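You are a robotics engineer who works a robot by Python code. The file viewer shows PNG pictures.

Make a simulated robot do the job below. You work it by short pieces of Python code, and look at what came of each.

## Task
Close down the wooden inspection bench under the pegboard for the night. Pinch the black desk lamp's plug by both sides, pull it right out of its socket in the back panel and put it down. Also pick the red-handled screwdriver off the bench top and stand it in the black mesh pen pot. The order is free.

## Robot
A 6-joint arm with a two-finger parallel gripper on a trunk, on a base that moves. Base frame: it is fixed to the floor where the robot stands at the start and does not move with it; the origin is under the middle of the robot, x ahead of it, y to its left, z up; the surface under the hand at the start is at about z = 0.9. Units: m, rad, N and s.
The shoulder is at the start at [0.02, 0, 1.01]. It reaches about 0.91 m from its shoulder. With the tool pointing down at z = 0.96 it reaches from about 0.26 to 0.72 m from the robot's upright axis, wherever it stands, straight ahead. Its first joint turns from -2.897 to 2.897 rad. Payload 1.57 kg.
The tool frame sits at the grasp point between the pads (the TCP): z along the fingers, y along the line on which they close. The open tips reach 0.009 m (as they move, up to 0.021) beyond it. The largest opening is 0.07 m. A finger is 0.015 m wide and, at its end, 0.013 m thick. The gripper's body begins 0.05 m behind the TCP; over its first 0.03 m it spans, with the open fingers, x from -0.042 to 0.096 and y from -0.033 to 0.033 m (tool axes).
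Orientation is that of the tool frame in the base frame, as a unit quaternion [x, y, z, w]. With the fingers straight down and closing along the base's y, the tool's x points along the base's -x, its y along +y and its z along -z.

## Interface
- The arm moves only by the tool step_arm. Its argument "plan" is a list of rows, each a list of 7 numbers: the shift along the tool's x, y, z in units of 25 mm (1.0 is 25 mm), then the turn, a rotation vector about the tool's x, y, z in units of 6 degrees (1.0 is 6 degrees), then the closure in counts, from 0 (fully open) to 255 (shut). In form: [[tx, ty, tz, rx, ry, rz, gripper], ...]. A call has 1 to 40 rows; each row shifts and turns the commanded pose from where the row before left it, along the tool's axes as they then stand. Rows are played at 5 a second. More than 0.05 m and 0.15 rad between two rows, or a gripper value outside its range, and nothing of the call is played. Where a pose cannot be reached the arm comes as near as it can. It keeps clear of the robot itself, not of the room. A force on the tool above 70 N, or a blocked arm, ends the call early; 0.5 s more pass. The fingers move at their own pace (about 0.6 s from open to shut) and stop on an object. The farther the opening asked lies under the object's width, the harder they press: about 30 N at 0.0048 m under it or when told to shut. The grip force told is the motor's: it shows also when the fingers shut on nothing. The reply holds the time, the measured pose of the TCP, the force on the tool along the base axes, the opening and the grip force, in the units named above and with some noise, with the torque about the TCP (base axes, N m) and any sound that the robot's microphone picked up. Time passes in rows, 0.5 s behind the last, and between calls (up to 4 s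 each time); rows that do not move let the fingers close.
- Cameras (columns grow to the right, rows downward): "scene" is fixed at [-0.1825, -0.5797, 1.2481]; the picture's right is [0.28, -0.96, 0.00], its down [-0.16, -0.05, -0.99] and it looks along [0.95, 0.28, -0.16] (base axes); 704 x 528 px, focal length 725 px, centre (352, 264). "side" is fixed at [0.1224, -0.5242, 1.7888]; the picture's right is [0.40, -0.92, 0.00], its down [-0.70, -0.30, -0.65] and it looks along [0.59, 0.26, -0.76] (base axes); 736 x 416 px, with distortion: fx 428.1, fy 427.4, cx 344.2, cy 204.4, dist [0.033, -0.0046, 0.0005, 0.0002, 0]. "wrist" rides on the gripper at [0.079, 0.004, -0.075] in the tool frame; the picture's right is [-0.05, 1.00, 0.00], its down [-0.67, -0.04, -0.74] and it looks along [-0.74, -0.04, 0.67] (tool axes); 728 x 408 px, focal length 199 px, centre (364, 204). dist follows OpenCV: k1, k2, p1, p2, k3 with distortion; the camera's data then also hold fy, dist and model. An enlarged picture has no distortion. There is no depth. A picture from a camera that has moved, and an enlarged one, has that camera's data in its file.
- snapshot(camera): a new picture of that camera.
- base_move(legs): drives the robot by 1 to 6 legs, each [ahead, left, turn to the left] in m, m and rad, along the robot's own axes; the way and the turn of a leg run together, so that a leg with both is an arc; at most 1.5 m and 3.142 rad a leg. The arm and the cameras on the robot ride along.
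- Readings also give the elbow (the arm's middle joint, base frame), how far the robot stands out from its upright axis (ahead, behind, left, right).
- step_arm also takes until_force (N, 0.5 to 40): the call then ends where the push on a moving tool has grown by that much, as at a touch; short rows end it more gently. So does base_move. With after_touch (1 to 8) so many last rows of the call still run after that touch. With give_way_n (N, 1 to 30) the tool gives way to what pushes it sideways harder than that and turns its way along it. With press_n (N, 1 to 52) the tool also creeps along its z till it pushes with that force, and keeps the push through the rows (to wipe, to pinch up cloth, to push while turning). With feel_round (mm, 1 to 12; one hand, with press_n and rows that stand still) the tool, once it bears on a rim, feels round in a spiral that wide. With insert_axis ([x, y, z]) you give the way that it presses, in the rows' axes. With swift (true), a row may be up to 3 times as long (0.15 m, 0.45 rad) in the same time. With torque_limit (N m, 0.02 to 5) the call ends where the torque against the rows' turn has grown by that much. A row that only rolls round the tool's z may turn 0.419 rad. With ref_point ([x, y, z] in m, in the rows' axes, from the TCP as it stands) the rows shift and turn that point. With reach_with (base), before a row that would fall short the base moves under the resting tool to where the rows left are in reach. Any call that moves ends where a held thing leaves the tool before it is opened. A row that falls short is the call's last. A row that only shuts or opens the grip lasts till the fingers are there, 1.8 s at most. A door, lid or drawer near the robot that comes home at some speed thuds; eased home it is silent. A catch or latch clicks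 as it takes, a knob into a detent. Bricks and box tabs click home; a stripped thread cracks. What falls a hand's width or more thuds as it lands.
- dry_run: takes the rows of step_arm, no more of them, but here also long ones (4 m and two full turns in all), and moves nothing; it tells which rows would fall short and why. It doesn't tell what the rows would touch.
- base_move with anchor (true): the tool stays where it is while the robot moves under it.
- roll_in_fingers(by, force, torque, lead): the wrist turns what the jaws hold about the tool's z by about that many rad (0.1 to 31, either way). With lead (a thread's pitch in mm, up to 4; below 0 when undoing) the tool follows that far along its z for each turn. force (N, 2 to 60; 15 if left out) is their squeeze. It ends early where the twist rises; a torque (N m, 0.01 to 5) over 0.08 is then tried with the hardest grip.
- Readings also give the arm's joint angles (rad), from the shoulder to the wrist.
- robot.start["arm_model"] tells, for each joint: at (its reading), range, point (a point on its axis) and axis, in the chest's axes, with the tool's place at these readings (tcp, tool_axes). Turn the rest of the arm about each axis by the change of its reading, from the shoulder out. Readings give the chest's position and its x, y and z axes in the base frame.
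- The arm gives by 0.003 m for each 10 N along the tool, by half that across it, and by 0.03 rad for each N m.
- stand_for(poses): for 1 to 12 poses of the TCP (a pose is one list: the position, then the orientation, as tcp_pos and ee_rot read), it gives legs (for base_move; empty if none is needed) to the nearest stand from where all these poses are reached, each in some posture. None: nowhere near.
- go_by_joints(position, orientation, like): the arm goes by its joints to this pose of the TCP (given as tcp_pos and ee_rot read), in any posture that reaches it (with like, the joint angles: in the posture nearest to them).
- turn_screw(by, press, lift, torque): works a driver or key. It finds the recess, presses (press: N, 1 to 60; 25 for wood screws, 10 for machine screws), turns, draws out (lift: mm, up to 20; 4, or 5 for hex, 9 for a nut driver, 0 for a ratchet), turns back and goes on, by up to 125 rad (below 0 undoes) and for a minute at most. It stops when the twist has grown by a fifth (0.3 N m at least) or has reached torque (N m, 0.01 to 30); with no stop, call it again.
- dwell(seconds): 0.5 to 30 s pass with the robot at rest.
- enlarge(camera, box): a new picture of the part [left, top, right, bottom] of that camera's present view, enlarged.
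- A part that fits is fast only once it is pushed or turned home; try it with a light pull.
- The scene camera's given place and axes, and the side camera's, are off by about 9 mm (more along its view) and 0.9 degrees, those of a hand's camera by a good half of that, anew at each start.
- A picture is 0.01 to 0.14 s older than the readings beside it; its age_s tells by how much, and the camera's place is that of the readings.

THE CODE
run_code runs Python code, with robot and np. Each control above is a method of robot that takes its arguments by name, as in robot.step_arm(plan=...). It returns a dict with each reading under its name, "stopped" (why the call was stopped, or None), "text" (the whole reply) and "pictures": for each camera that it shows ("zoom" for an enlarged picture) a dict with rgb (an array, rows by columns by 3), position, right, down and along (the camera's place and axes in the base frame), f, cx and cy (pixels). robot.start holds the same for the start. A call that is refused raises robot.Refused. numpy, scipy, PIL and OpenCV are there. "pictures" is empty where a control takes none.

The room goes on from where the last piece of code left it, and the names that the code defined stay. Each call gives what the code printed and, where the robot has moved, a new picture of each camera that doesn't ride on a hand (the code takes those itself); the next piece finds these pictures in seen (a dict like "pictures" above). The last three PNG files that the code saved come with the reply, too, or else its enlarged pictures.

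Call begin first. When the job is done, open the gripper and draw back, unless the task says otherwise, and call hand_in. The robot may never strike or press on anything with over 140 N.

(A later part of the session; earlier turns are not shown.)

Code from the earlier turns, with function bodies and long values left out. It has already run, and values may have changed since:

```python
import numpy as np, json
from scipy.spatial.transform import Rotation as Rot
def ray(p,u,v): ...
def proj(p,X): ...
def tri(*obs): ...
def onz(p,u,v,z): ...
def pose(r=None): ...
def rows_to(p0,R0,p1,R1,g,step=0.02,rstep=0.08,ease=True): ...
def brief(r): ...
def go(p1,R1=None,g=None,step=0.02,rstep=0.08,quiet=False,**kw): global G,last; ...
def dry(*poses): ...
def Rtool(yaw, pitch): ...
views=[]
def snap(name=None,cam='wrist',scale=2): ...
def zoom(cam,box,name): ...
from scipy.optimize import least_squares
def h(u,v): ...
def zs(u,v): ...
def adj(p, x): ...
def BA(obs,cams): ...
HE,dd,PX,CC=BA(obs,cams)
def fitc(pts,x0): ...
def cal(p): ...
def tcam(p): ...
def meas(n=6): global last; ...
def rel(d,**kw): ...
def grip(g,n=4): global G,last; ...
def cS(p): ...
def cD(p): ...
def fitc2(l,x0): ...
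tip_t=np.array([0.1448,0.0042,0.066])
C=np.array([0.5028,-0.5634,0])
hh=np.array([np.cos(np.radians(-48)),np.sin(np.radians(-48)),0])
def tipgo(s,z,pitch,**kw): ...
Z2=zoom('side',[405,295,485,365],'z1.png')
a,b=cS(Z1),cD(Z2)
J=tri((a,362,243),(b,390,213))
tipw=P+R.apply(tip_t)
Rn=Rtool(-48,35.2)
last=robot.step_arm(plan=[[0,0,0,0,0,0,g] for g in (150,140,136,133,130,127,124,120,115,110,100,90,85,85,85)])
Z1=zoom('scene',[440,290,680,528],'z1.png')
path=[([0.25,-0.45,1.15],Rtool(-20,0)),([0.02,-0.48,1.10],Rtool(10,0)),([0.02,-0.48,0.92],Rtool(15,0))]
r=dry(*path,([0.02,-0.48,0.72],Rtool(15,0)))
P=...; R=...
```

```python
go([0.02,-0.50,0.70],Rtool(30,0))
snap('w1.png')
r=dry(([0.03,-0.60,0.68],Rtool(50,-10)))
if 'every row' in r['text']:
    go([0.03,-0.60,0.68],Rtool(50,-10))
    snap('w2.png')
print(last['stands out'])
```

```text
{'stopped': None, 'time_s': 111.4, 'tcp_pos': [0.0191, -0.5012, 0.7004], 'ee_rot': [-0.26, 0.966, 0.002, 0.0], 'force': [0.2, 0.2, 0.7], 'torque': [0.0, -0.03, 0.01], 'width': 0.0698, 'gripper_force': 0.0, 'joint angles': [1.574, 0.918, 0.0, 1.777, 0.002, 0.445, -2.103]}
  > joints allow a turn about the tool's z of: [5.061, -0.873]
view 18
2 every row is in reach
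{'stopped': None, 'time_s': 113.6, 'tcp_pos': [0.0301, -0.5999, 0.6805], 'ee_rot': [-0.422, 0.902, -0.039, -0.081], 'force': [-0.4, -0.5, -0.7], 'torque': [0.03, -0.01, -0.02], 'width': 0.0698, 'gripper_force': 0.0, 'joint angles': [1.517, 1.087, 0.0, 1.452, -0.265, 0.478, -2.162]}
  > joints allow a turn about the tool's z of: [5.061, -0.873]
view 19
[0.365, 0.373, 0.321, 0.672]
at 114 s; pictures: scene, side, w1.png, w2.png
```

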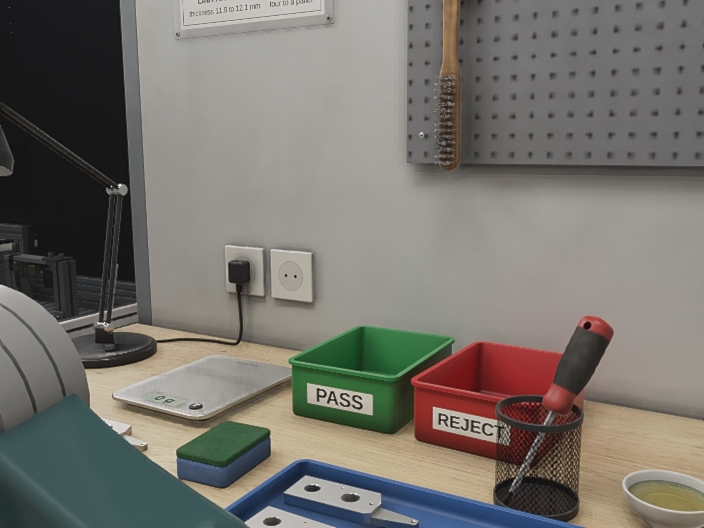

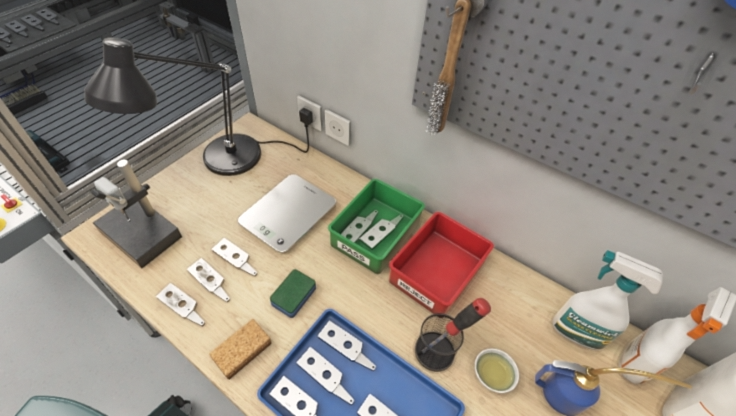

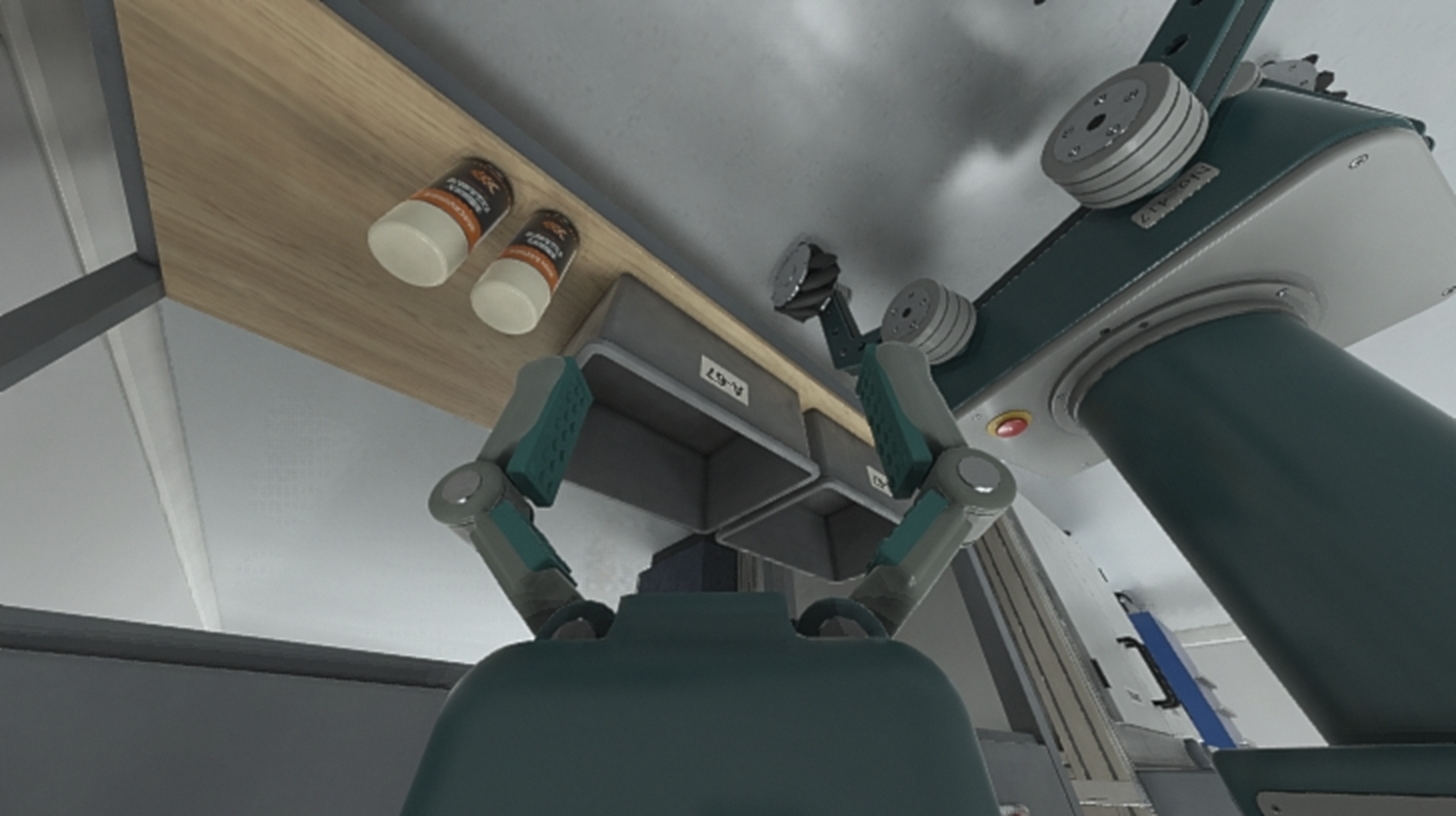

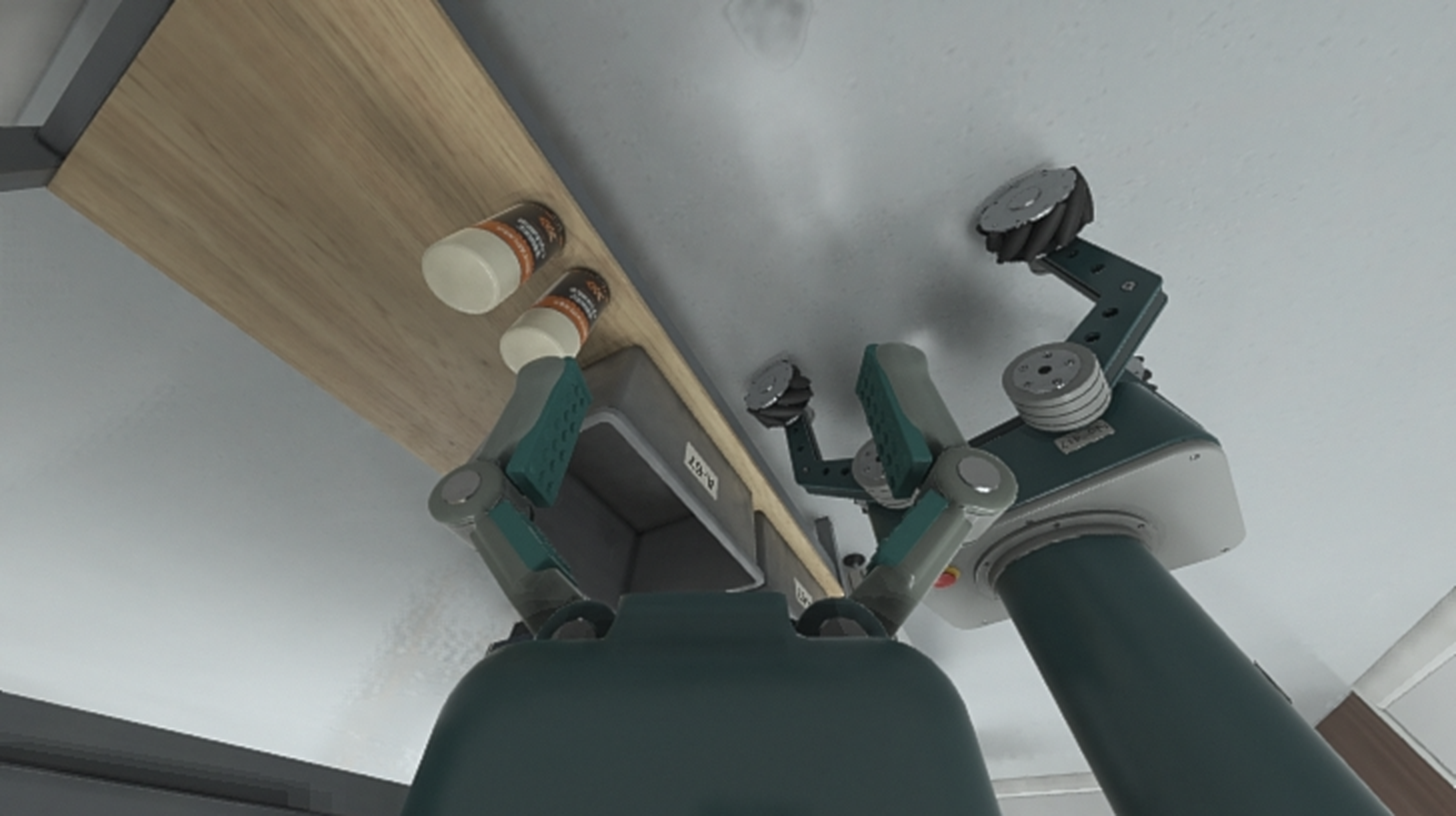

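```python
V={i:cal(views[i]) for i in range(len(views))}
n=np.array([np.cos(np.radians(-15)),np.sin(np.radians(-15)),0]);t=np.array([-n[1],n[0],0])
def T3(name,d):
    X,e=tri(*[(V[k],*h(*uv)) for k,uv in d.items()]);print(name,X,e,'n,t:',round(X@n,3),round(X@t,3));return X
T3('boxcorner',{17:(676,225),18:(624,274),19:(637,345)})
Xs=T3('shelf back',{17:(393,322),18:(166,293),19:(50,187)})
T3('hub',{17:(811,200),18:(790,274),19:(768,388)})
T3('knee',{17:(872,262),18:(838,368),19:(800,490)})
T3('hip',{17:(903,184),18:(906,312)})
T3('label',{17:(768,290),18:(724,379),19:(702,471)})
T3('estop',{17:(1013,250),18:(1010,426),19:(947,578)})
for k,uv in [(17,(351,35)),(17,(995,360)),(17,(680,200)),(18,(310,0)),(18,(862,415)),(19,(438,0)),(19,(843,595))]:
    X=onz(V[k],*h(*uv),Xs[2]);print(k,uv,X,round(X@n,3),round(X@t,3))
for k,uv in [(18,(360,0)),(18,(800,365)),(19,(468,0)),(19,(750,440))]:
    for dz in (0.05,0.06):
        X=onz(V[k],*h(*uv),Xs[2]-dz);print('rail',k,uv,X,round(X@n,3))
zoom('wrist',[330,150,510,300],'z0.png');
```

```text
boxcorner [ 0.2881 -0.528   0.2437] [0.0004, 0.0004, 0.0008] n,t: 0.415 -0.435
shelf back [ 0.6406 -1.1341  0.243 ] [0.0011, 0.002, 0.0021] n,t: 0.912 -0.93
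hub [ 0.2405 -0.2627  0.1077] [0.0019, 0.0038, 0.0054] n,t: 0.3 -0.192
knee [ 0.2645 -0.165   0.2894] [0.0062, 0.007, 0.0063] n,t: 0.298 -0.091
hip [ 0.1127 -0.199   0.3448] [0.0002, 0.0002] n,t: 0.16 -0.163
label [ 0.3259 -0.3458  0.3411] [0.0012, 0.0018, 0.0013] n,t: 0.404 -0.25
estop [ 0.1244 -0.07    0.4709] [0.0012, 0.0015, 0.0026] n,t: 0.138 -0.035
17 (351, 35) [ 0.1233 -0.9969  0.243 ] 0.377 -0.931
17 (995, 360) [0.452  0.2734 0.243 ] 0.366 0.381
17 (680, 200) [ 0.2435 -0.5258  0.243 ] 0.371 -0.445
18 (310, 0) [ 0.1528 -0.8659  0.243 ] 0.372 -0.797
18 (862, 415) [ 0.3699 -0.0162  0.243 ] 0.361 0.08
19 (438, 0) [ 0.1436 -0.8829  0.243 ] 0.367 -0.816
19 (843, 595) [0.4554 0.2795 0.243 ] 0.368 0.388
rail 18 (360, 0) [ 0.1481 -0.8527  0.193 ] 0.364
rail 18 (360, 0) [ 0.1515 -0.8583  0.183 ] 0.368
rail 18 (800, 365) [ 0.3509 -0.1726  0.193 ] 0.384
rail 18 (800, 365) [ 0.3578 -0.1664  0.183 ] 0.389
rail 19 (468, 0) [ 0.1359 -0.8856  0.193 ] 0.36
rail 19 (468, 0) [ 0.1384 -0.8899  0.183 ] 0.364
rail 19 (750, 440) [ 0.3149 -0.2407  0.193 ] 0.366
rail 19 (750, 440) [ 0.3206 -0.2337  0.183 ] 0.37
at 114 s; pictures: z0.png
```

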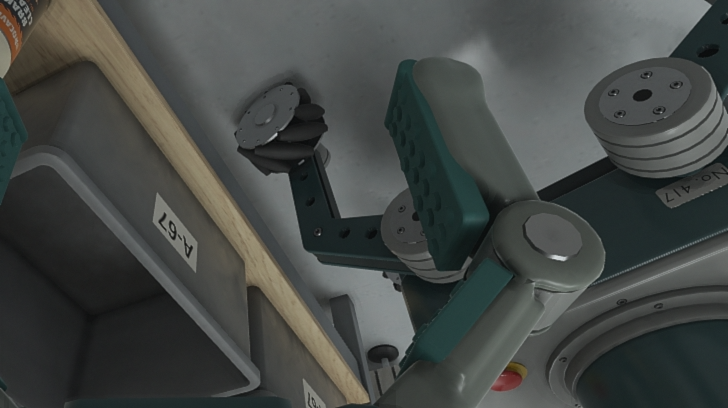

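```python
def onplane(p,u,v,nn,d):
    o,r=ray(p,u,v);nn=np.array(nn,float);return o+r*(d-o@nn)/(r@nn)
for y in (-0.26,-0.28):
    print(y,'rear',[onplane(V[19],*h(*uv),[0,1,0],y).round(3) for uv in [(1022,196),(977,228),(1075,168),(1015,175),(1040,222)]])
    print(y,'front',[onplane(V[19],*h(*uv),[0,1,0],y).round(3) for uv in [(768,388),(746,405),(793,363),(762,370),(778,405)]])
Zs=zoom('scene',[215,235,325,317],'z0.png');Zd=zoom('side',[280,85,370,155],'z1.png')
Zl=zoom('side',[60,20,280,190],'z2.png')
```

```text
-0.26 rear [array([-0.253, -0.26 ,  0.075]), array([-0.185, -0.26 ,  0.074]), array([-0.311, -0.26 ,  0.1  ]), array([-0.281, -0.26 ,  0.003]), array([-0.228, -0.26 ,  0.165])]
-0.26 front [array([ 0.248, -0.26 ,  0.104]), array([ 0.306, -0.26 ,  0.108]), array([ 0.182, -0.26 ,  0.08 ]), array([ 0.259, -0.26 ,  0.024]), array([ 0.23 , -0.26 ,  0.176])]
-0.28 rear [array([-0.24 , -0.28 ,  0.112]), array([-0.176, -0.28 ,  0.11 ]), array([-0.295, -0.28 ,  0.135]), array([-0.266, -0.28 ,  0.044]), array([-0.216, -0.28 ,  0.197])]
-0.28 front [array([ 0.234, -0.28 ,  0.139]), array([ 0.29 , -0.28 ,  0.143]), array([ 0.172, -0.28 ,  0.116]), array([ 0.244, -0.28 ,  0.064]), array([ 0.217, -0.28 ,  0.207])]
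at 114 s; pictures: z0.png, z1.png, z2.png
```

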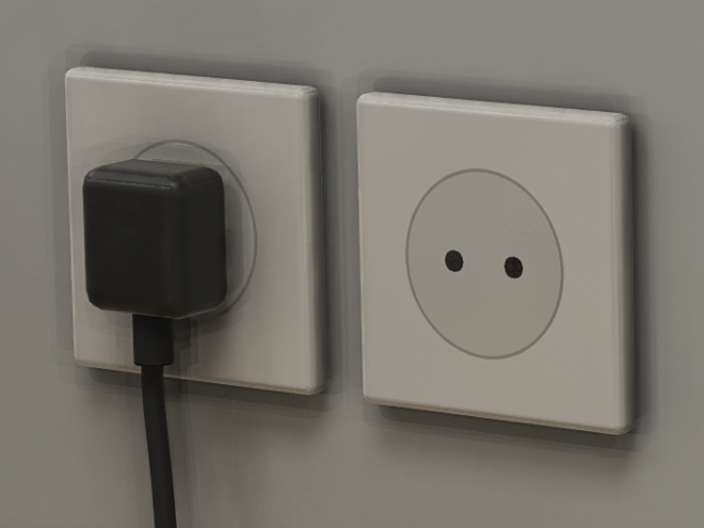

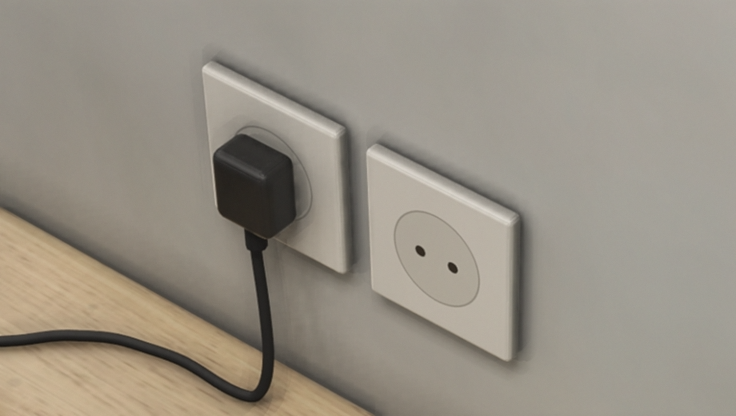

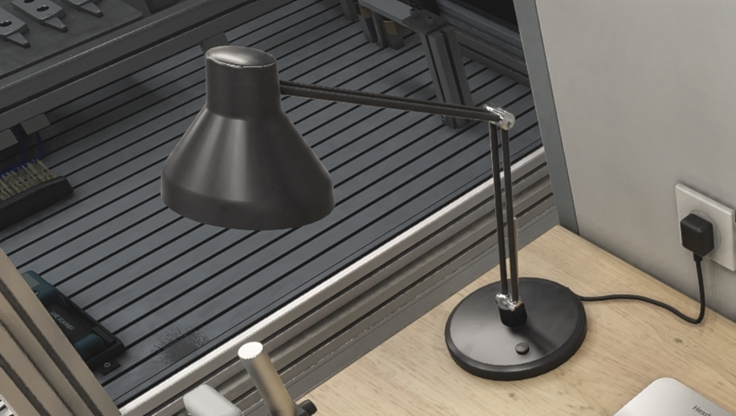

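```python
a,b=cS(Zs),cD(Zd)
def nt(X):return np.array([X@n,X@t,X[2]]).round(4)
pts={'P1 TL':((68,73),(202,67)),'P1 TR':((306,93),(335,135)),'P1 BR':((314,390),(343,272)),'P2 TL':((358,98),(367,151)),'P2 TR':((616,121),(510,223)),'P2 BR':((620,430),(508,359)),'P2 BL':((364,398),(372,288)),'h1':((454,261),(420,251)),'h2':((513,267),(452,268)),
'plug rear TL':((85,179),(214,155)),'plug rear TR':((176,186),(264,182)),'plug rear BR':((180,315),(266,237)),'plug rear BL':((90,305),(219,211)),'plug front TR':((222,172),(291,160)),'relief end':((153,364),(256,248))}
PP={}
for k,(u,w) in pts.items():
    X,e=tri((a,*u),(b,*w));PP[k]=X;print(k,nt(X),e)
L=cD(Zl)
print('lamp top',[nt(x) for x in [tri((L,241,56),(V[0],645,357),(V[2],*h(20,707)))[0]]],tri((L,241,56),(V[0],645,357),(V[2],*h(20,707)))[1])
print('lamp neck',nt(tri((L,245,115),(V[0],636,322),(V[2],*h(100,630)))[0]))
print('lamp rim',tri((L,248,195),(V[0],622,270),(V[2],*h(235,540))),nt(tri((L,248,195),(V[0],622,270),(V[2],*h(235,540)))[0]))
print('lamp elbow',nt(tri((L,503,119),(CC['S'],118,190))[0]),'base',nt(onz(L,515,325,0.92)),[nt(onz(L,*uv,0.905)) for uv in [(446,345),(586,320),(520,380),(575,355)]])
print('scale',[nt(onz(CC['D'],*uv,0.921)) for uv in [(238,218),(293,174),(337,201),(282,251)]])
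print('green',[nt(onz(CC['D'],*uv,0.975)) for uv in [(328,227),(374,179),(424,205),(379,260)]])
print('cord',[nt(onz(CC['D'],*uv,0.907)) for uv in [(260,142),(280,141),(295,147),(307,151)]])
```

```text
P1 TL [0.9458 0.2388 1.074 ] [0.001, 0.001]
P1 TR [0.9455 0.1566 1.0745] [0.0013, 0.0013]
P1 BR [0.9461 0.1568 0.9939] [0.0012, 0.0012]
P2 TL [0.9454 0.1385 1.0744] [0.0006, 0.0006]
P2 TR [0.946  0.0572 1.0743] [0.0007, 0.0007]
P2 BR [0.9471 0.058  0.9936] [0.0008, 0.0008]
P2 BL [0.9459 0.1393 0.9935] [0.0007, 0.0007]
h1 [0.944  0.1074 1.0338] [0.0007, 0.0007]
h2 [0.9437 0.0884 1.034 ] [0.0007, 0.0007]
plug rear TL [0.9225 0.2132 1.0499] [0.0006, 0.0006]
plug rear TR [0.9213 0.181  1.0508] [0.0006, 0.0006]
plug rear BR [0.9239 0.184  1.0155] [0.0014, 0.0014]
plug rear BL [0.9243 0.2148 1.0151] [0.0009, 0.0009]
plug front TR [0.9402 0.1809 1.0519] [0.0007, 0.0007]
relief end [0.9278 0.1961 1.0001] [0.0007, 0.0007]
lamp top [array([0.5811, 0.3375, 1.354 ])] [0.003, 0.0037, 0.0042]
lamp neck [0.573  0.3492 1.3078]
lamp rim (array([0.6315, 0.2187, 1.2278]), [0.0029, 0.0051, 0.0032]) [0.5534 0.3747 1.2278]
lamp elbow [0.8193 0.3564 1.1755] base [0.77   0.3567 0.92  ] [array([0.7038, 0.4095, 0.905 ]), array([0.8393, 0.3097, 0.905 ]), array([0.7196, 0.2964, 0.905 ]), array([0.7884, 0.2763, 0.905 ])]
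scale [array([0.6147, 0.1597, 0.921 ]), array([0.8189, 0.1567, 0.921 ]), array([ 0.8185, -0.0035,  0.921 ]), array([6.113e-01, 3.000e-04, 9.210e-01])]
green [array([ 0.7066, -0.0675,  0.975 ]), array([ 0.9024, -0.0609,  0.975 ]), array([ 0.9078, -0.2101,  0.975 ]), array([ 0.7068, -0.2163,  0.975 ])]
cord [array([0.8653, 0.3386, 0.907 ]), array([0.9068, 0.2941, 0.907 ]), array([0.9155, 0.2397, 0.907 ]), array([0.9251, 0.1995, 0.907 ])]
at 114 s; pictures: none, as the robot has not moved
```

```python
AM=robot.start['arm_model'];q0=np.array(AM['at']);idx=[0,1,3,4,5,6]
def fk(q6,base=(0,0,0)):
    q=q0.copy();q[idx]=q6
    Rr=Rot.identity();tt=np.zeros(3);pts=[]
    for i in idx:
        ax=np.array(AM['axis'][i]);ax/=np.linalg.norm(ax);pt=np.array(AM['point'][i])
        pts.append(Rr.apply(pt)+tt)
        Ri=Rot.from_rotvec(ax*(q[i]-q0[i]))
        tt=Rr.apply(pt-Ri.apply(pt))+tt;Rr=Rr*Ri
    P=Rr.apply(AM['tcp'])+tt;R=Rr*Rot.from_matrix(np.array(AM['tool_axes']).T)
    B=Rot.from_euler('z',base[2]);o=np.array([base[0],base[1],1.0083])
    return B.apply(P)+o,B*R,B.apply(np.array(pts))+o
def ik(P,R,qi,base):
    def res(q):
        p,r,_=fk(q,base);return np.r_[p-P,(r.inv()*R).as_rotvec()*0.2,1e-4*(q-qi)]
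    s=least_squares(res,qi);return s.x,np.linalg.norm(s.fun[:6])
print(fk(np.array(last['joint angles'])[idx])[0],last['tcp_pos'])
def W(nn,tt,z):return nn*n+tt*t+np.array([0,0,z])
for bn,bt in [(0.05,0.05),(0.04,0.05)]:
  B=list(W(bn,bt,0)[:2])+[np.radians(-15)]
  for pitch in (65,60):
    q=np.array([-0.2,0.9,0.6,0.5,0.4,-0.5]);print(bn,bt,pitch)
    for nn,tt,z,pp in [(0.924,0.198,1.038,pitch),(0.89,0.198,1.038,pitch),(0.85,0.198,1.038,pitch),(0.82,0.21,1.0,pitch-25),(0.80,0.215,0.93,pitch-48)]:
        q,e=ik(W(nn,tt,z),Rtool(-15,pp),q,B);print('  ',nn,pp,q.round(2),round(e,4),'elbow',nt(fk(q,B)[2][2]).round(2),'wrist',nt(fk(q,B)[2][4]).round(2))
tgt=W(0.025,0.05,0);print(tgt)
r=robot.base_move(legs=[[0,0,float(np.radians(-15))],[0.025,0.05,0]]);last=r;print(r['text'])
snap('w1.png');
```

```text
[ 0.02861794 -0.59917478  0.68305405] [0.0301, -0.5999, 0.6805]
0.05 0.05 65
   0.924 65 [-0.21  1.09  0.66  2.51 -0.33 -2.44] 0.0 elbow [0.4  0.12 1.14] wrist [0.75 0.2  1.12]
   0.89 65 [-0.22  0.93  0.96  2.11 -0.24 -2.03] 0.0 elbow [0.37 0.12 1.2 ] wrist [0.72 0.2  1.12]
   0.85 65 [-0.24  0.8   1.21  1.62 -0.22 -1.51] 0.0 elbow [0.35 0.12 1.24] wrist [0.68 0.2  1.12]
   0.82 40 [-0.25  0.85  1.04  2.85 -0.59 -2.71] 0.0 elbow [0.36 0.12 1.22] wrist [0.7  0.21 1.15]
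   0.8 17 [-0.24  1.08  0.7   3.06 -1.08 -2.87] 0.0 elbow [0.4  0.13 1.15] wrist [0.74 0.22 1.11]
0.05 0.05 60
   0.924 60 [-0.21  1.14  0.51 -0.4   0.48  0.47] 0.0 elbow [0.41 0.12 1.13] wrist [0.76 0.2  1.13]
   0.89 60 [-0.22  0.95  0.89 -0.63  0.33  0.71] 0.0 elbow [0.38 0.12 1.19] wrist [0.72 0.2  1.13]
   0.85 60 [-0.24  0.8   1.15 -0.95  0.25  1.05] 0.0 elbow [0.35 0.12 1.23] wrist [0.68 0.2  1.13]
   0.82 35 [-0.24  0.89  0.94 -0.21  0.73  0.36] 0.0 elbow [0.36 0.12 1.21] wrist [0.71 0.21 1.16]
   0.8 12 [-0.23  1.19  0.46 -0.05  1.29  0.24] 0.0 elbow [0.41 0.13 1.11] wrist [0.76 0.21 1.12]
0.04 0.05 65
   0.924 65 [-0.21  1.16  0.52 -0.53  0.39  0.58] 0.0 elbow [0.4  0.12 1.12] wrist [0.75 0.2  1.12]
   0.89 65 [-0.22  0.97  0.89 -0.91  0.26  0.98] 0.0 elbow [0.37 0.12 1.18] wrist [0.72 0.2  1.12]
   0.85 65 [-0.24  0.83  1.16 -1.41  0.22  1.51] 0.0 elbow [0.34 0.12 1.23] wrist [0.68 0.2  1.12]
   0.82 40 [-0.25  0.88  0.98 -0.27  0.62  0.41] 0.0 elbow [0.35 0.12 1.21] wrist [0.7  0.21 1.15]
   0.8 17 [-0.24  1.14  0.58 -0.08  1.14  0.26] 0.0 elbow [0.39 0.13 1.13] wrist [0.74 0.21 1.11]
0.04 0.05 60
   0.924 60 [-0.21  1.3   0.21 -0.31  0.62  0.36] 0.0012 elbow [0.41 0.12 1.07] wrist [0.76 0.2  1.13]
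   0.89 60 [-0.22  0.99  0.8  -0.56  0.36  0.64] 0.0 elbow [0.38 0.12 1.18] wrist [0.72 0.2  1.13]
   0.85 60 [-0.23  0.84  1.09 -0.86  0.27  0.96] 0.0 elbow [0.35 0.12 1.22] wrist [0.68 0.2  1.13]
   0.82 35 [-0.24  0.93  0.86 -0.2   0.77  0.34] 0.0 elbow [0.36 0.12 1.2 ] wrist [0.71 0.21 1.16]
   0.8 12 [-0.23  1.32  0.21 -0.05  1.4   0.23] 0.003 elbow [0.41 0.13 1.06] wrist [0.76 0.21 1.12]
[0.0370891  0.04182582 0.        ]
time_s: 116.0
tcp_pos: [-0.0869, -0.5329, 0.6865]
ee_rot: [-0.3, 0.949, -0.034, -0.089]
force: [0.6, -0.1, 0.3]
torque: [0.01, -0.01, -0.02]
width: 0.0698
gripper_force: 0.0
joint angles: [1.515, 1.084, 0.0, 1.459, -0.267, 0.476, -2.159]
elbow: [-0.0103, -0.2871, 1.1463]
robot x, y, heading: [0.0388, 0.0464, -0.269]
stands out: [0.366, 0.377, 0.334, 0.663]
chest position: [0.0407, 0.0534, 1.0083]
chest axes: [[0.9656, -0.2599, -0.0002], [0.2599, 0.9656, -0.0079], [0.0022, 0.0076, 1.0]]
view 20
at 116 s; pictures: scene, side, w1.png
```

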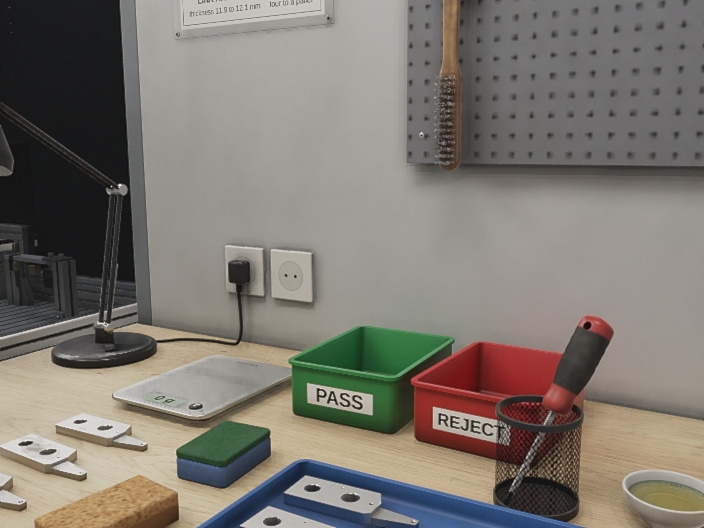

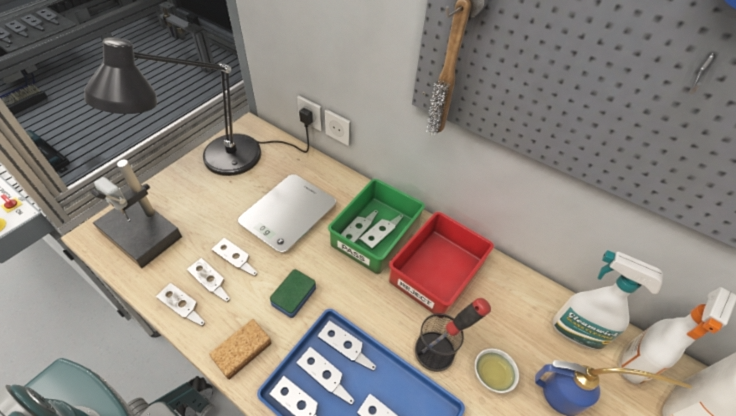

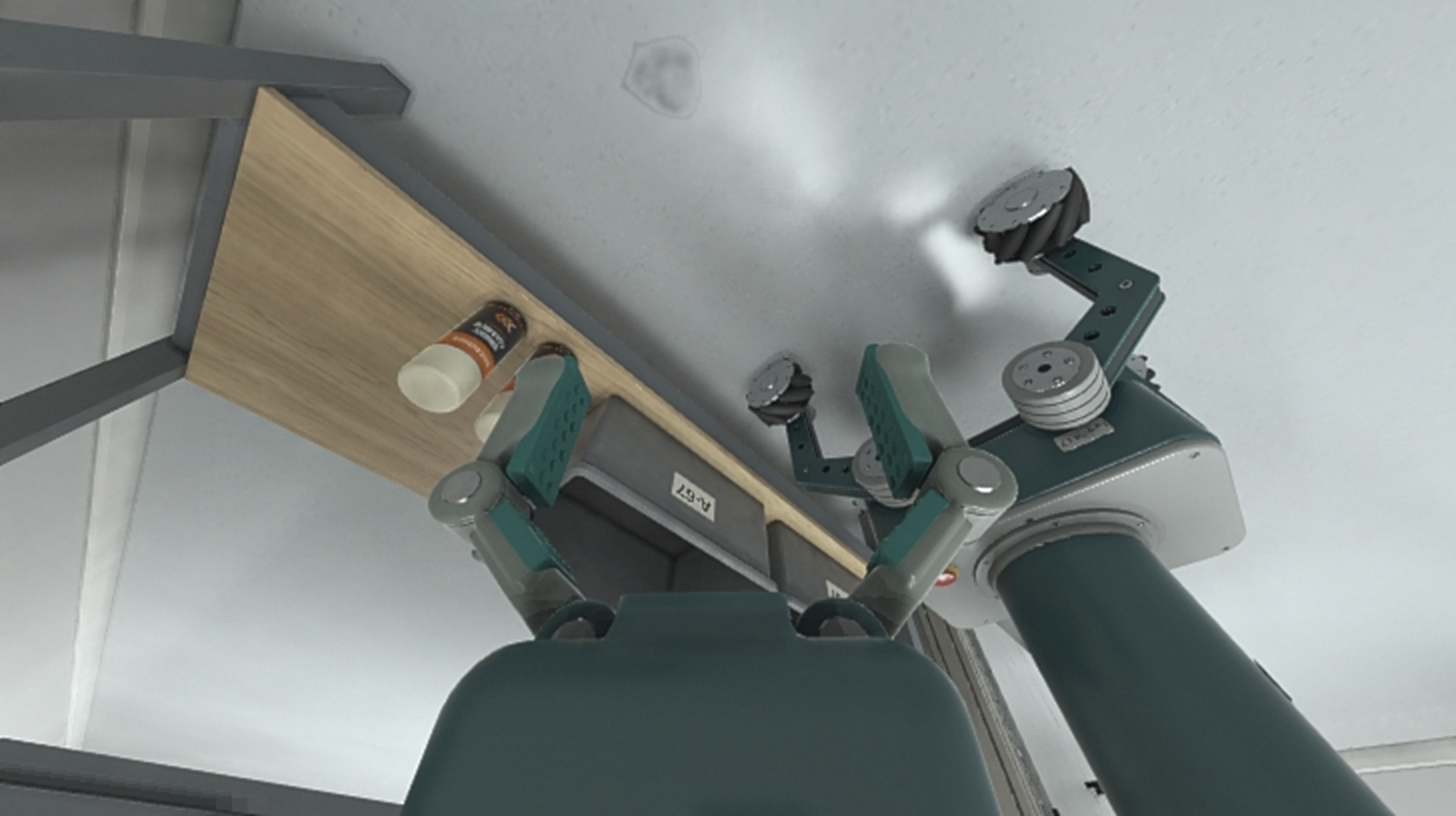

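```python
for y in (-0.16,-0.17,-0.18,-0.19,-0.20):
    print(y,'rear',onplane(V[19],*h(1160,277),[0,1,0],y).round(3),'front',onplane(V[19],*h(796,484),[0,1,0],y).round(3),onplane(V[18],*h(836,367),[0,1,0],y).round(3),onplane(V[17],*h(864,262),[0,1,0],y).round(3),'low',onplane(V[19],*h(786,428),[0,1,0],y).round(3))
r=robot.dwell(seconds=1.5);print(r['text']);last=r
print(nt(np.array(r['chest position'])))
zoom('wrist',[340,160,500,290],'z0.png');zoom('side',[60,330,260,416],'z1.png');
```

```text
-0.16 rear [-0.277 -0.16   0.266] front [ 0.277 -0.16   0.272] [ 0.277 -0.16   0.265] [ 0.278 -0.16   0.255] low [ 0.281 -0.16   0.113]
-0.17 rear [-0.271 -0.17   0.277] front [ 0.271 -0.17   0.282] [ 0.269 -0.17   0.279] [ 0.268 -0.17   0.278] low [ 0.275 -0.17   0.127]
-0.18 rear [-0.266 -0.18   0.287] front [ 0.265 -0.18   0.293] [ 0.26  -0.18   0.292] [ 0.258 -0.18   0.3  ] low [ 0.269 -0.18   0.14 ]
-0.19 rear [-0.26  -0.19   0.298] front [ 0.259 -0.19   0.303] [ 0.251 -0.19   0.306] [ 0.249 -0.19   0.322] low [ 0.263 -0.19   0.154]
-0.2 rear [-0.255 -0.2    0.308] front [ 0.253 -0.2    0.313] [ 0.242 -0.2    0.32 ] [ 0.239 -0.2    0.344] low [ 0.257 -0.2    0.168]
time_s: 117.5
tcp_pos: [-0.0869, -0.5367, 0.6835]
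ee_rot: [-0.3, 0.949, -0.03, -0.086]
force: [-0.4, 0.5, 0.5]
mean force: [0.1, -0.14, -0.03]
torque: [-0.01, 0.0, -0.02]
width: 0.0698
gripper_force: 0.2
joint angles: [1.515, 1.084, 0.0, 1.457, -0.265, 0.478, -2.161]
elbow: [-0.012, -0.288, 1.1475]
robot x, y, heading: [0.0388, 0.0461, -0.261]
stands out: [0.363, 0.374, 0.334, 0.669]
chest position: [0.0394, 0.0475, 1.0092]
chest axes: [[0.9656, -0.26, -0.0002], [0.26, 0.9656, -0.0005], [0.0003, 0.0005, 1.0]]
[0.0258 0.0561 1.0092]
at 118 s; pictures: scene, side, z0.png, z1.png
```

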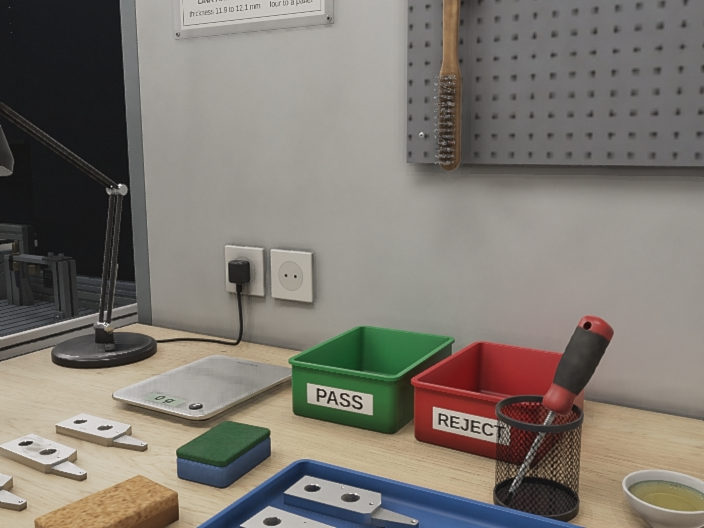

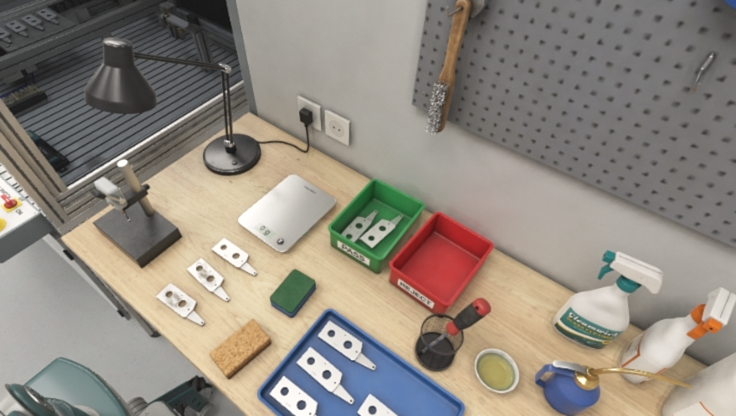

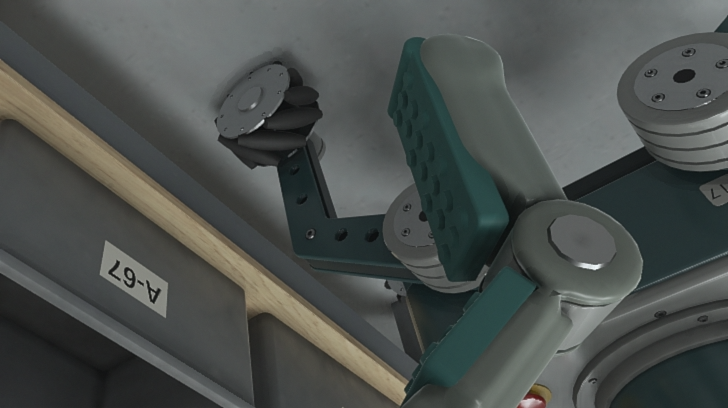

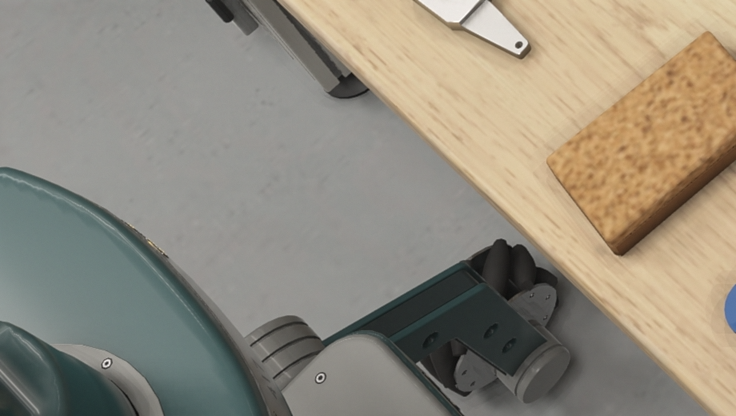

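```python
r=robot.base_move(legs=[[0.031,0,0]]);brief(r)
r=robot.dwell(seconds=2);last=r;print(nt(np.array(r['chest position'])),r['robot x, y, heading'],r['chest axes'])
P,R=pose()
path=[(W(0.08,-0.46,0.92),Rtool(10,0)),(W(0.10,-0.42,1.15),Rtool(-5,0)),(W(0.38,-0.22,1.20),Rtool(-15,10)),(W(0.60,0.05,1.17),Rtool(-15,25)),(W(0.72,0.16,1.12),Rtool(-15,35))]
r=dry(*path)
if 'every row' in r['text']:
    for P,R in path[:4]:
        go(P,R,quiet=True,step=0.025)
        if last['stopped']:break
    brief(last)
    snap('w1.png')
```

```text
{'stopped': None, 'time_s': 118.5, 'tcp_pos': [-0.0573, -0.5488, 0.6809], 'ee_rot': [-0.3, 0.95, -0.028, -0.086], 'force': [-0.8, -0.2, -0.7], 'torque': [0.01, -0.04, 0.0], 'width': 0.0698, 'gripper_force': 0.0, 'joint angles': [1.515, 1.082, 0.0, 1.461, -0.267, 0.476, -2.161]}
[0.0559 0.0525 1.0085] [0.0694, 0.0392, -0.261] [[0.9657, -0.2598, -0.0002], [0.2598, 0.9657, 0.0019], [-0.0003, -0.0019, 1.0]]
16 every row is in reach
{'stopped': None, 'time_s': 136.8, 'tcp_pos': [0.5936, -0.1089, 1.1709], 'ee_rot': [0.13, 0.968, -0.031, 0.215], 'force': [0.4, 0.3, -0.4], 'torque': [0.06, 0.03, 0.02], 'width': 0.0698, 'gripper_force': 0.0, 'joint angles': [0.012, 0.126, 0.0, 1.604, 0.0, 0.976, -0.009]}
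  > joints allow a turn about the tool's z of: [2.967, -2.967]
view 21
at 137 s; pictures: scene, side, w1.png
```

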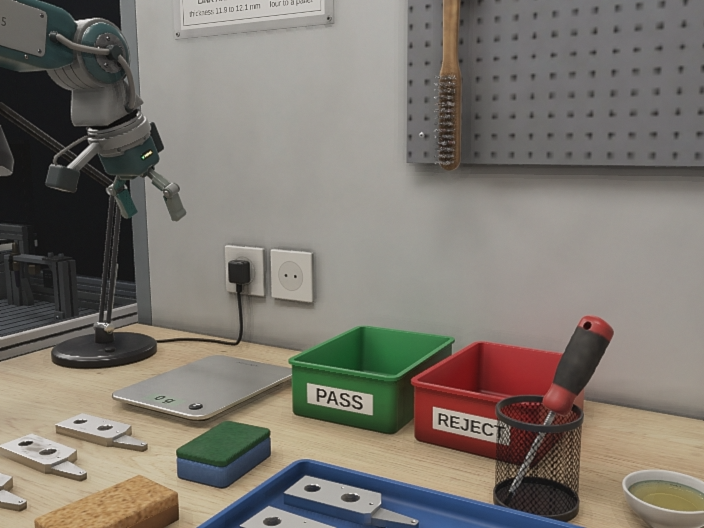

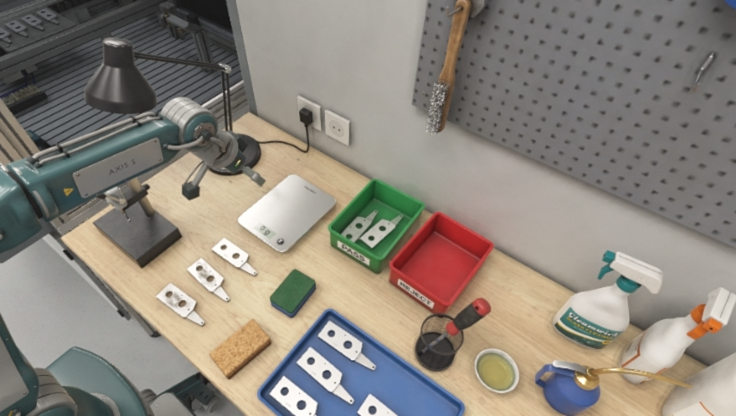

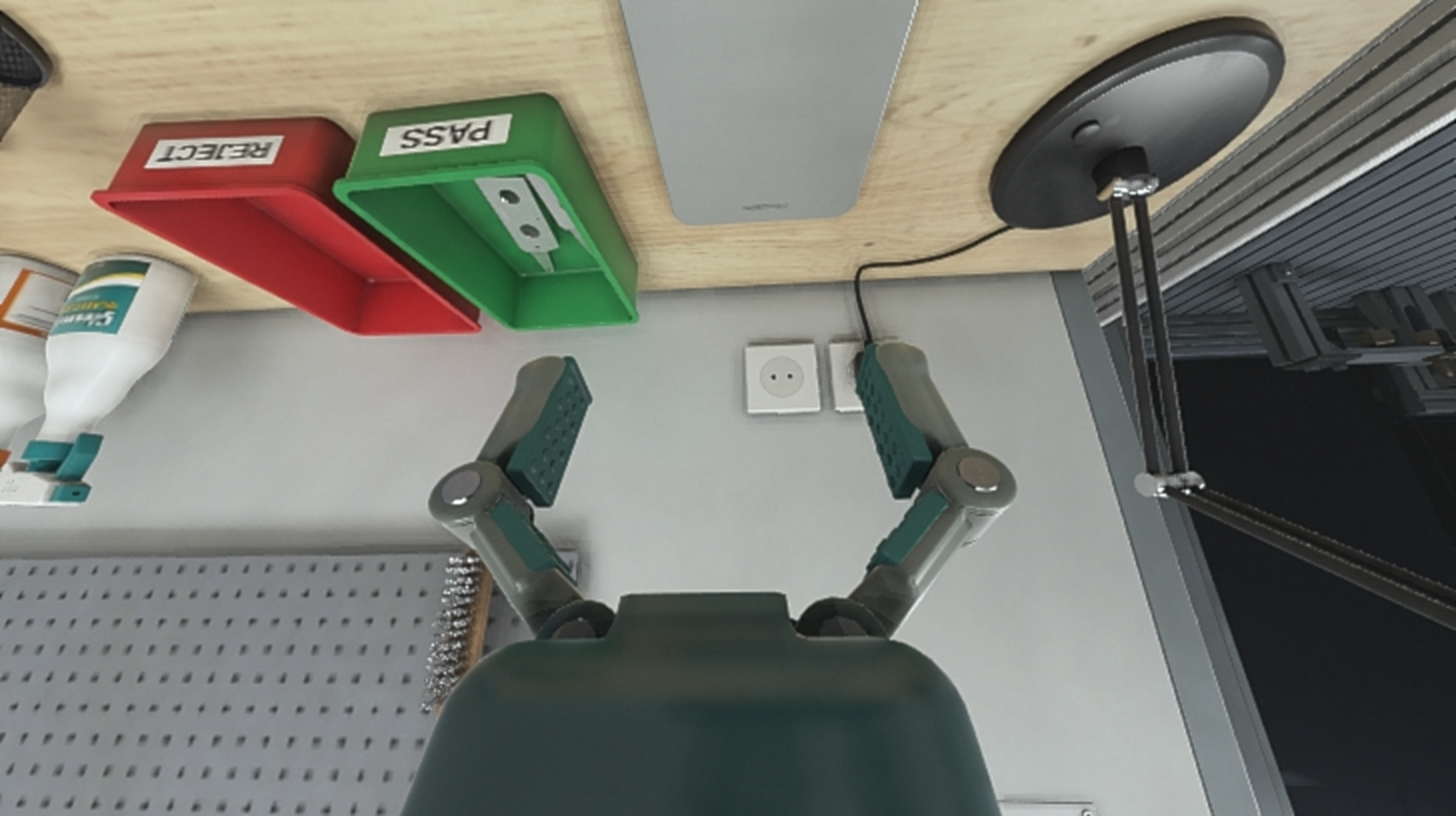

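```python
path=[(W(0.74,0.12,1.09),Rtool(-15,42)),(W(0.83,0.198,1.05),Rtool(-15,60))]
r=dry(*path,(W(0.926,0.198,1.037),Rtool(-15,60)),(W(0.88,0.198,1.037),Rtool(-15,60)),(W(0.83,0.21,1.0),Rtool(-15,35)),(W(0.79,0.215,0.93),Rtool(-15,12)))
for P,R in path:
    go(P,R,step=0.015,rstep=0.06)
    if last['stopped']:break
    snap('w1.png')
    Zw=zoom('wrist',[300,110,480,260],'z0.png')
```

```text
10 every row is in reach
{'stopped': None, 'time_s': 140.1, 'tcp_pos': [0.7468, -0.0746, 1.0904], 'ee_rot': [0.123, 0.927, -0.046, 0.353], 'force': [0.7, -0.6, 0.1], 'torque': [0.0, -0.02, 0.0], 'width': 0.0698, 'gripper_force': 0.0, 'joint angles': [-0.122, 0.443, 0.0, 1.471, -0.162, 0.51, 0.236]}
  > joints allow a turn about the tool's z of: [2.793, -3.142]
view 22
{'stopped': None, 'time_s': 142.9, 'tcp_pos': [0.8515, -0.0241, 1.0499], 'ee_rot': [0.112, 0.858, -0.063, 0.497], 'force': [0.1, 0.3, -0.5], 'torque': [0.02, -0.01, -0.01], 'width': 0.0698, 'gripper_force': 0.2, 'joint angles': [-0.236, 0.695, 0.0, 1.312, -1.134, 0.22, 1.243]}
  > joints allow a turn about the tool's z of: [1.745, -4.189]
view 23
at 143 s; pictures: scene, side, w1.png, z0.png
```

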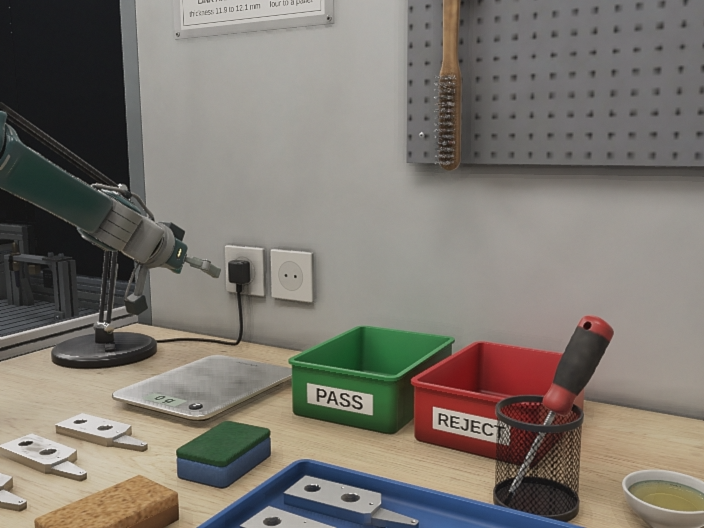

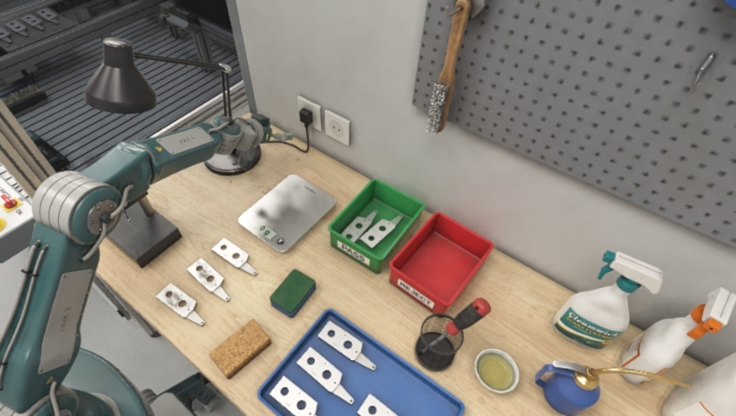

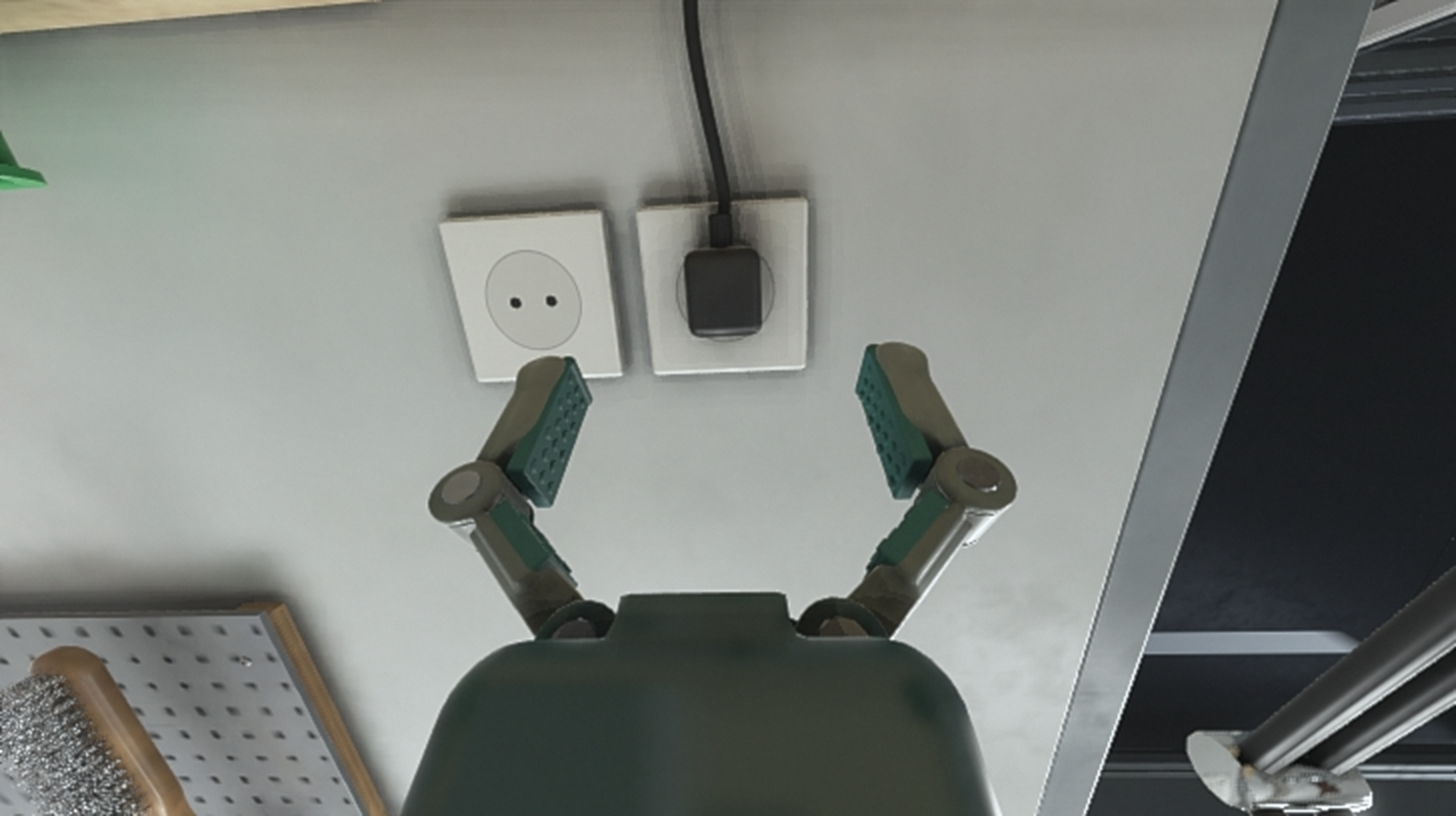

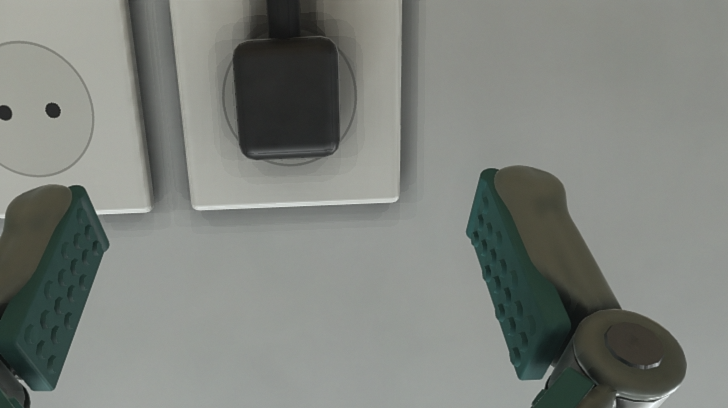

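```python
def chk(p,pts,nn):
    for nm,q in (('nom',p),('cal',cal(p))):
        print(nm,[nt(onplane(q,*uv,n,nn)).tolist() for uv in pts])
chk(views[23],[h(515,302),h(551,301),h(638,210),h(807,198),h(806,369),h(655,375)],0.9445)
chk(views[23],[h(685,292),h(761,290),h(722,249),h(724,335)],0.921)
print('holes',[nt(tri((cal(views[23]),*h(533,301.5)),(cal(views[21]),*h(781.5,376.5)),(cal(views[11]),*h(353,632)),(cal(views[7]),*h(245,735)))[0])])
Rp=Rtool(-15,60)
go(W(0.89,0.198,1.039),Rp,g=65,step=0.008)
print(nt(pose()[0]))
snap('w1.png')
Zs=zoom('scene',[170,215,320,327],'z0.png');Zd=zoom('side',[255,85,355,155],'z1.png')
```

```text
nom [[0.9445, 0.0829, 1.0281], [0.9445, 0.1026, 1.0286], [0.9445, 0.1549, 0.987], [0.9445, 0.2389, 0.9861], [0.9445, 0.2394, 1.072], [0.9445, 0.1543, 1.0717]]
cal [[0.9445, 0.0901, 1.0331], [0.9445, 0.109, 1.0335], [0.9445, 0.1589, 0.9936], [0.9445, 0.2392, 0.9925], [0.9445, 0.2399, 1.0744], [0.9445, 0.1587, 1.0744]]
nom [[0.921, 0.1781, 1.0267], [0.921, 0.214, 1.0276], [0.921, 0.1967, 1.0087], [0.921, 0.1955, 1.0478]]
cal [[0.921, 0.1815, 1.0315], [0.921, 0.2156, 1.0322], [0.921, 0.1991, 1.0144], [0.921, 0.1981, 1.0514]]
holes [array([0.9457, 0.0984, 1.0329])]
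{'stopped': None, 'time_s': 145.4, 'tcp_pos': [0.9118, -0.0376, 1.0388], 'ee_rot': [0.115, 0.859, -0.066, 0.495], 'force': [-0.2, 0.7, 0.8], 'torque': [-0.04, -0.01, 0.0], 'width': 0.0519, 'gripper_force': 0.2, 'joint angles': [-0.22, 0.908, 0.0, 0.956, -0.688, 0.307, 0.778]}
  > joints allow a turn about the tool's z of: [2.269, -3.665]
[0.8905 0.1997 1.0388]
view 24
at 145 s; pictures: scene, side, w1.png, z0.png, z1.png
```

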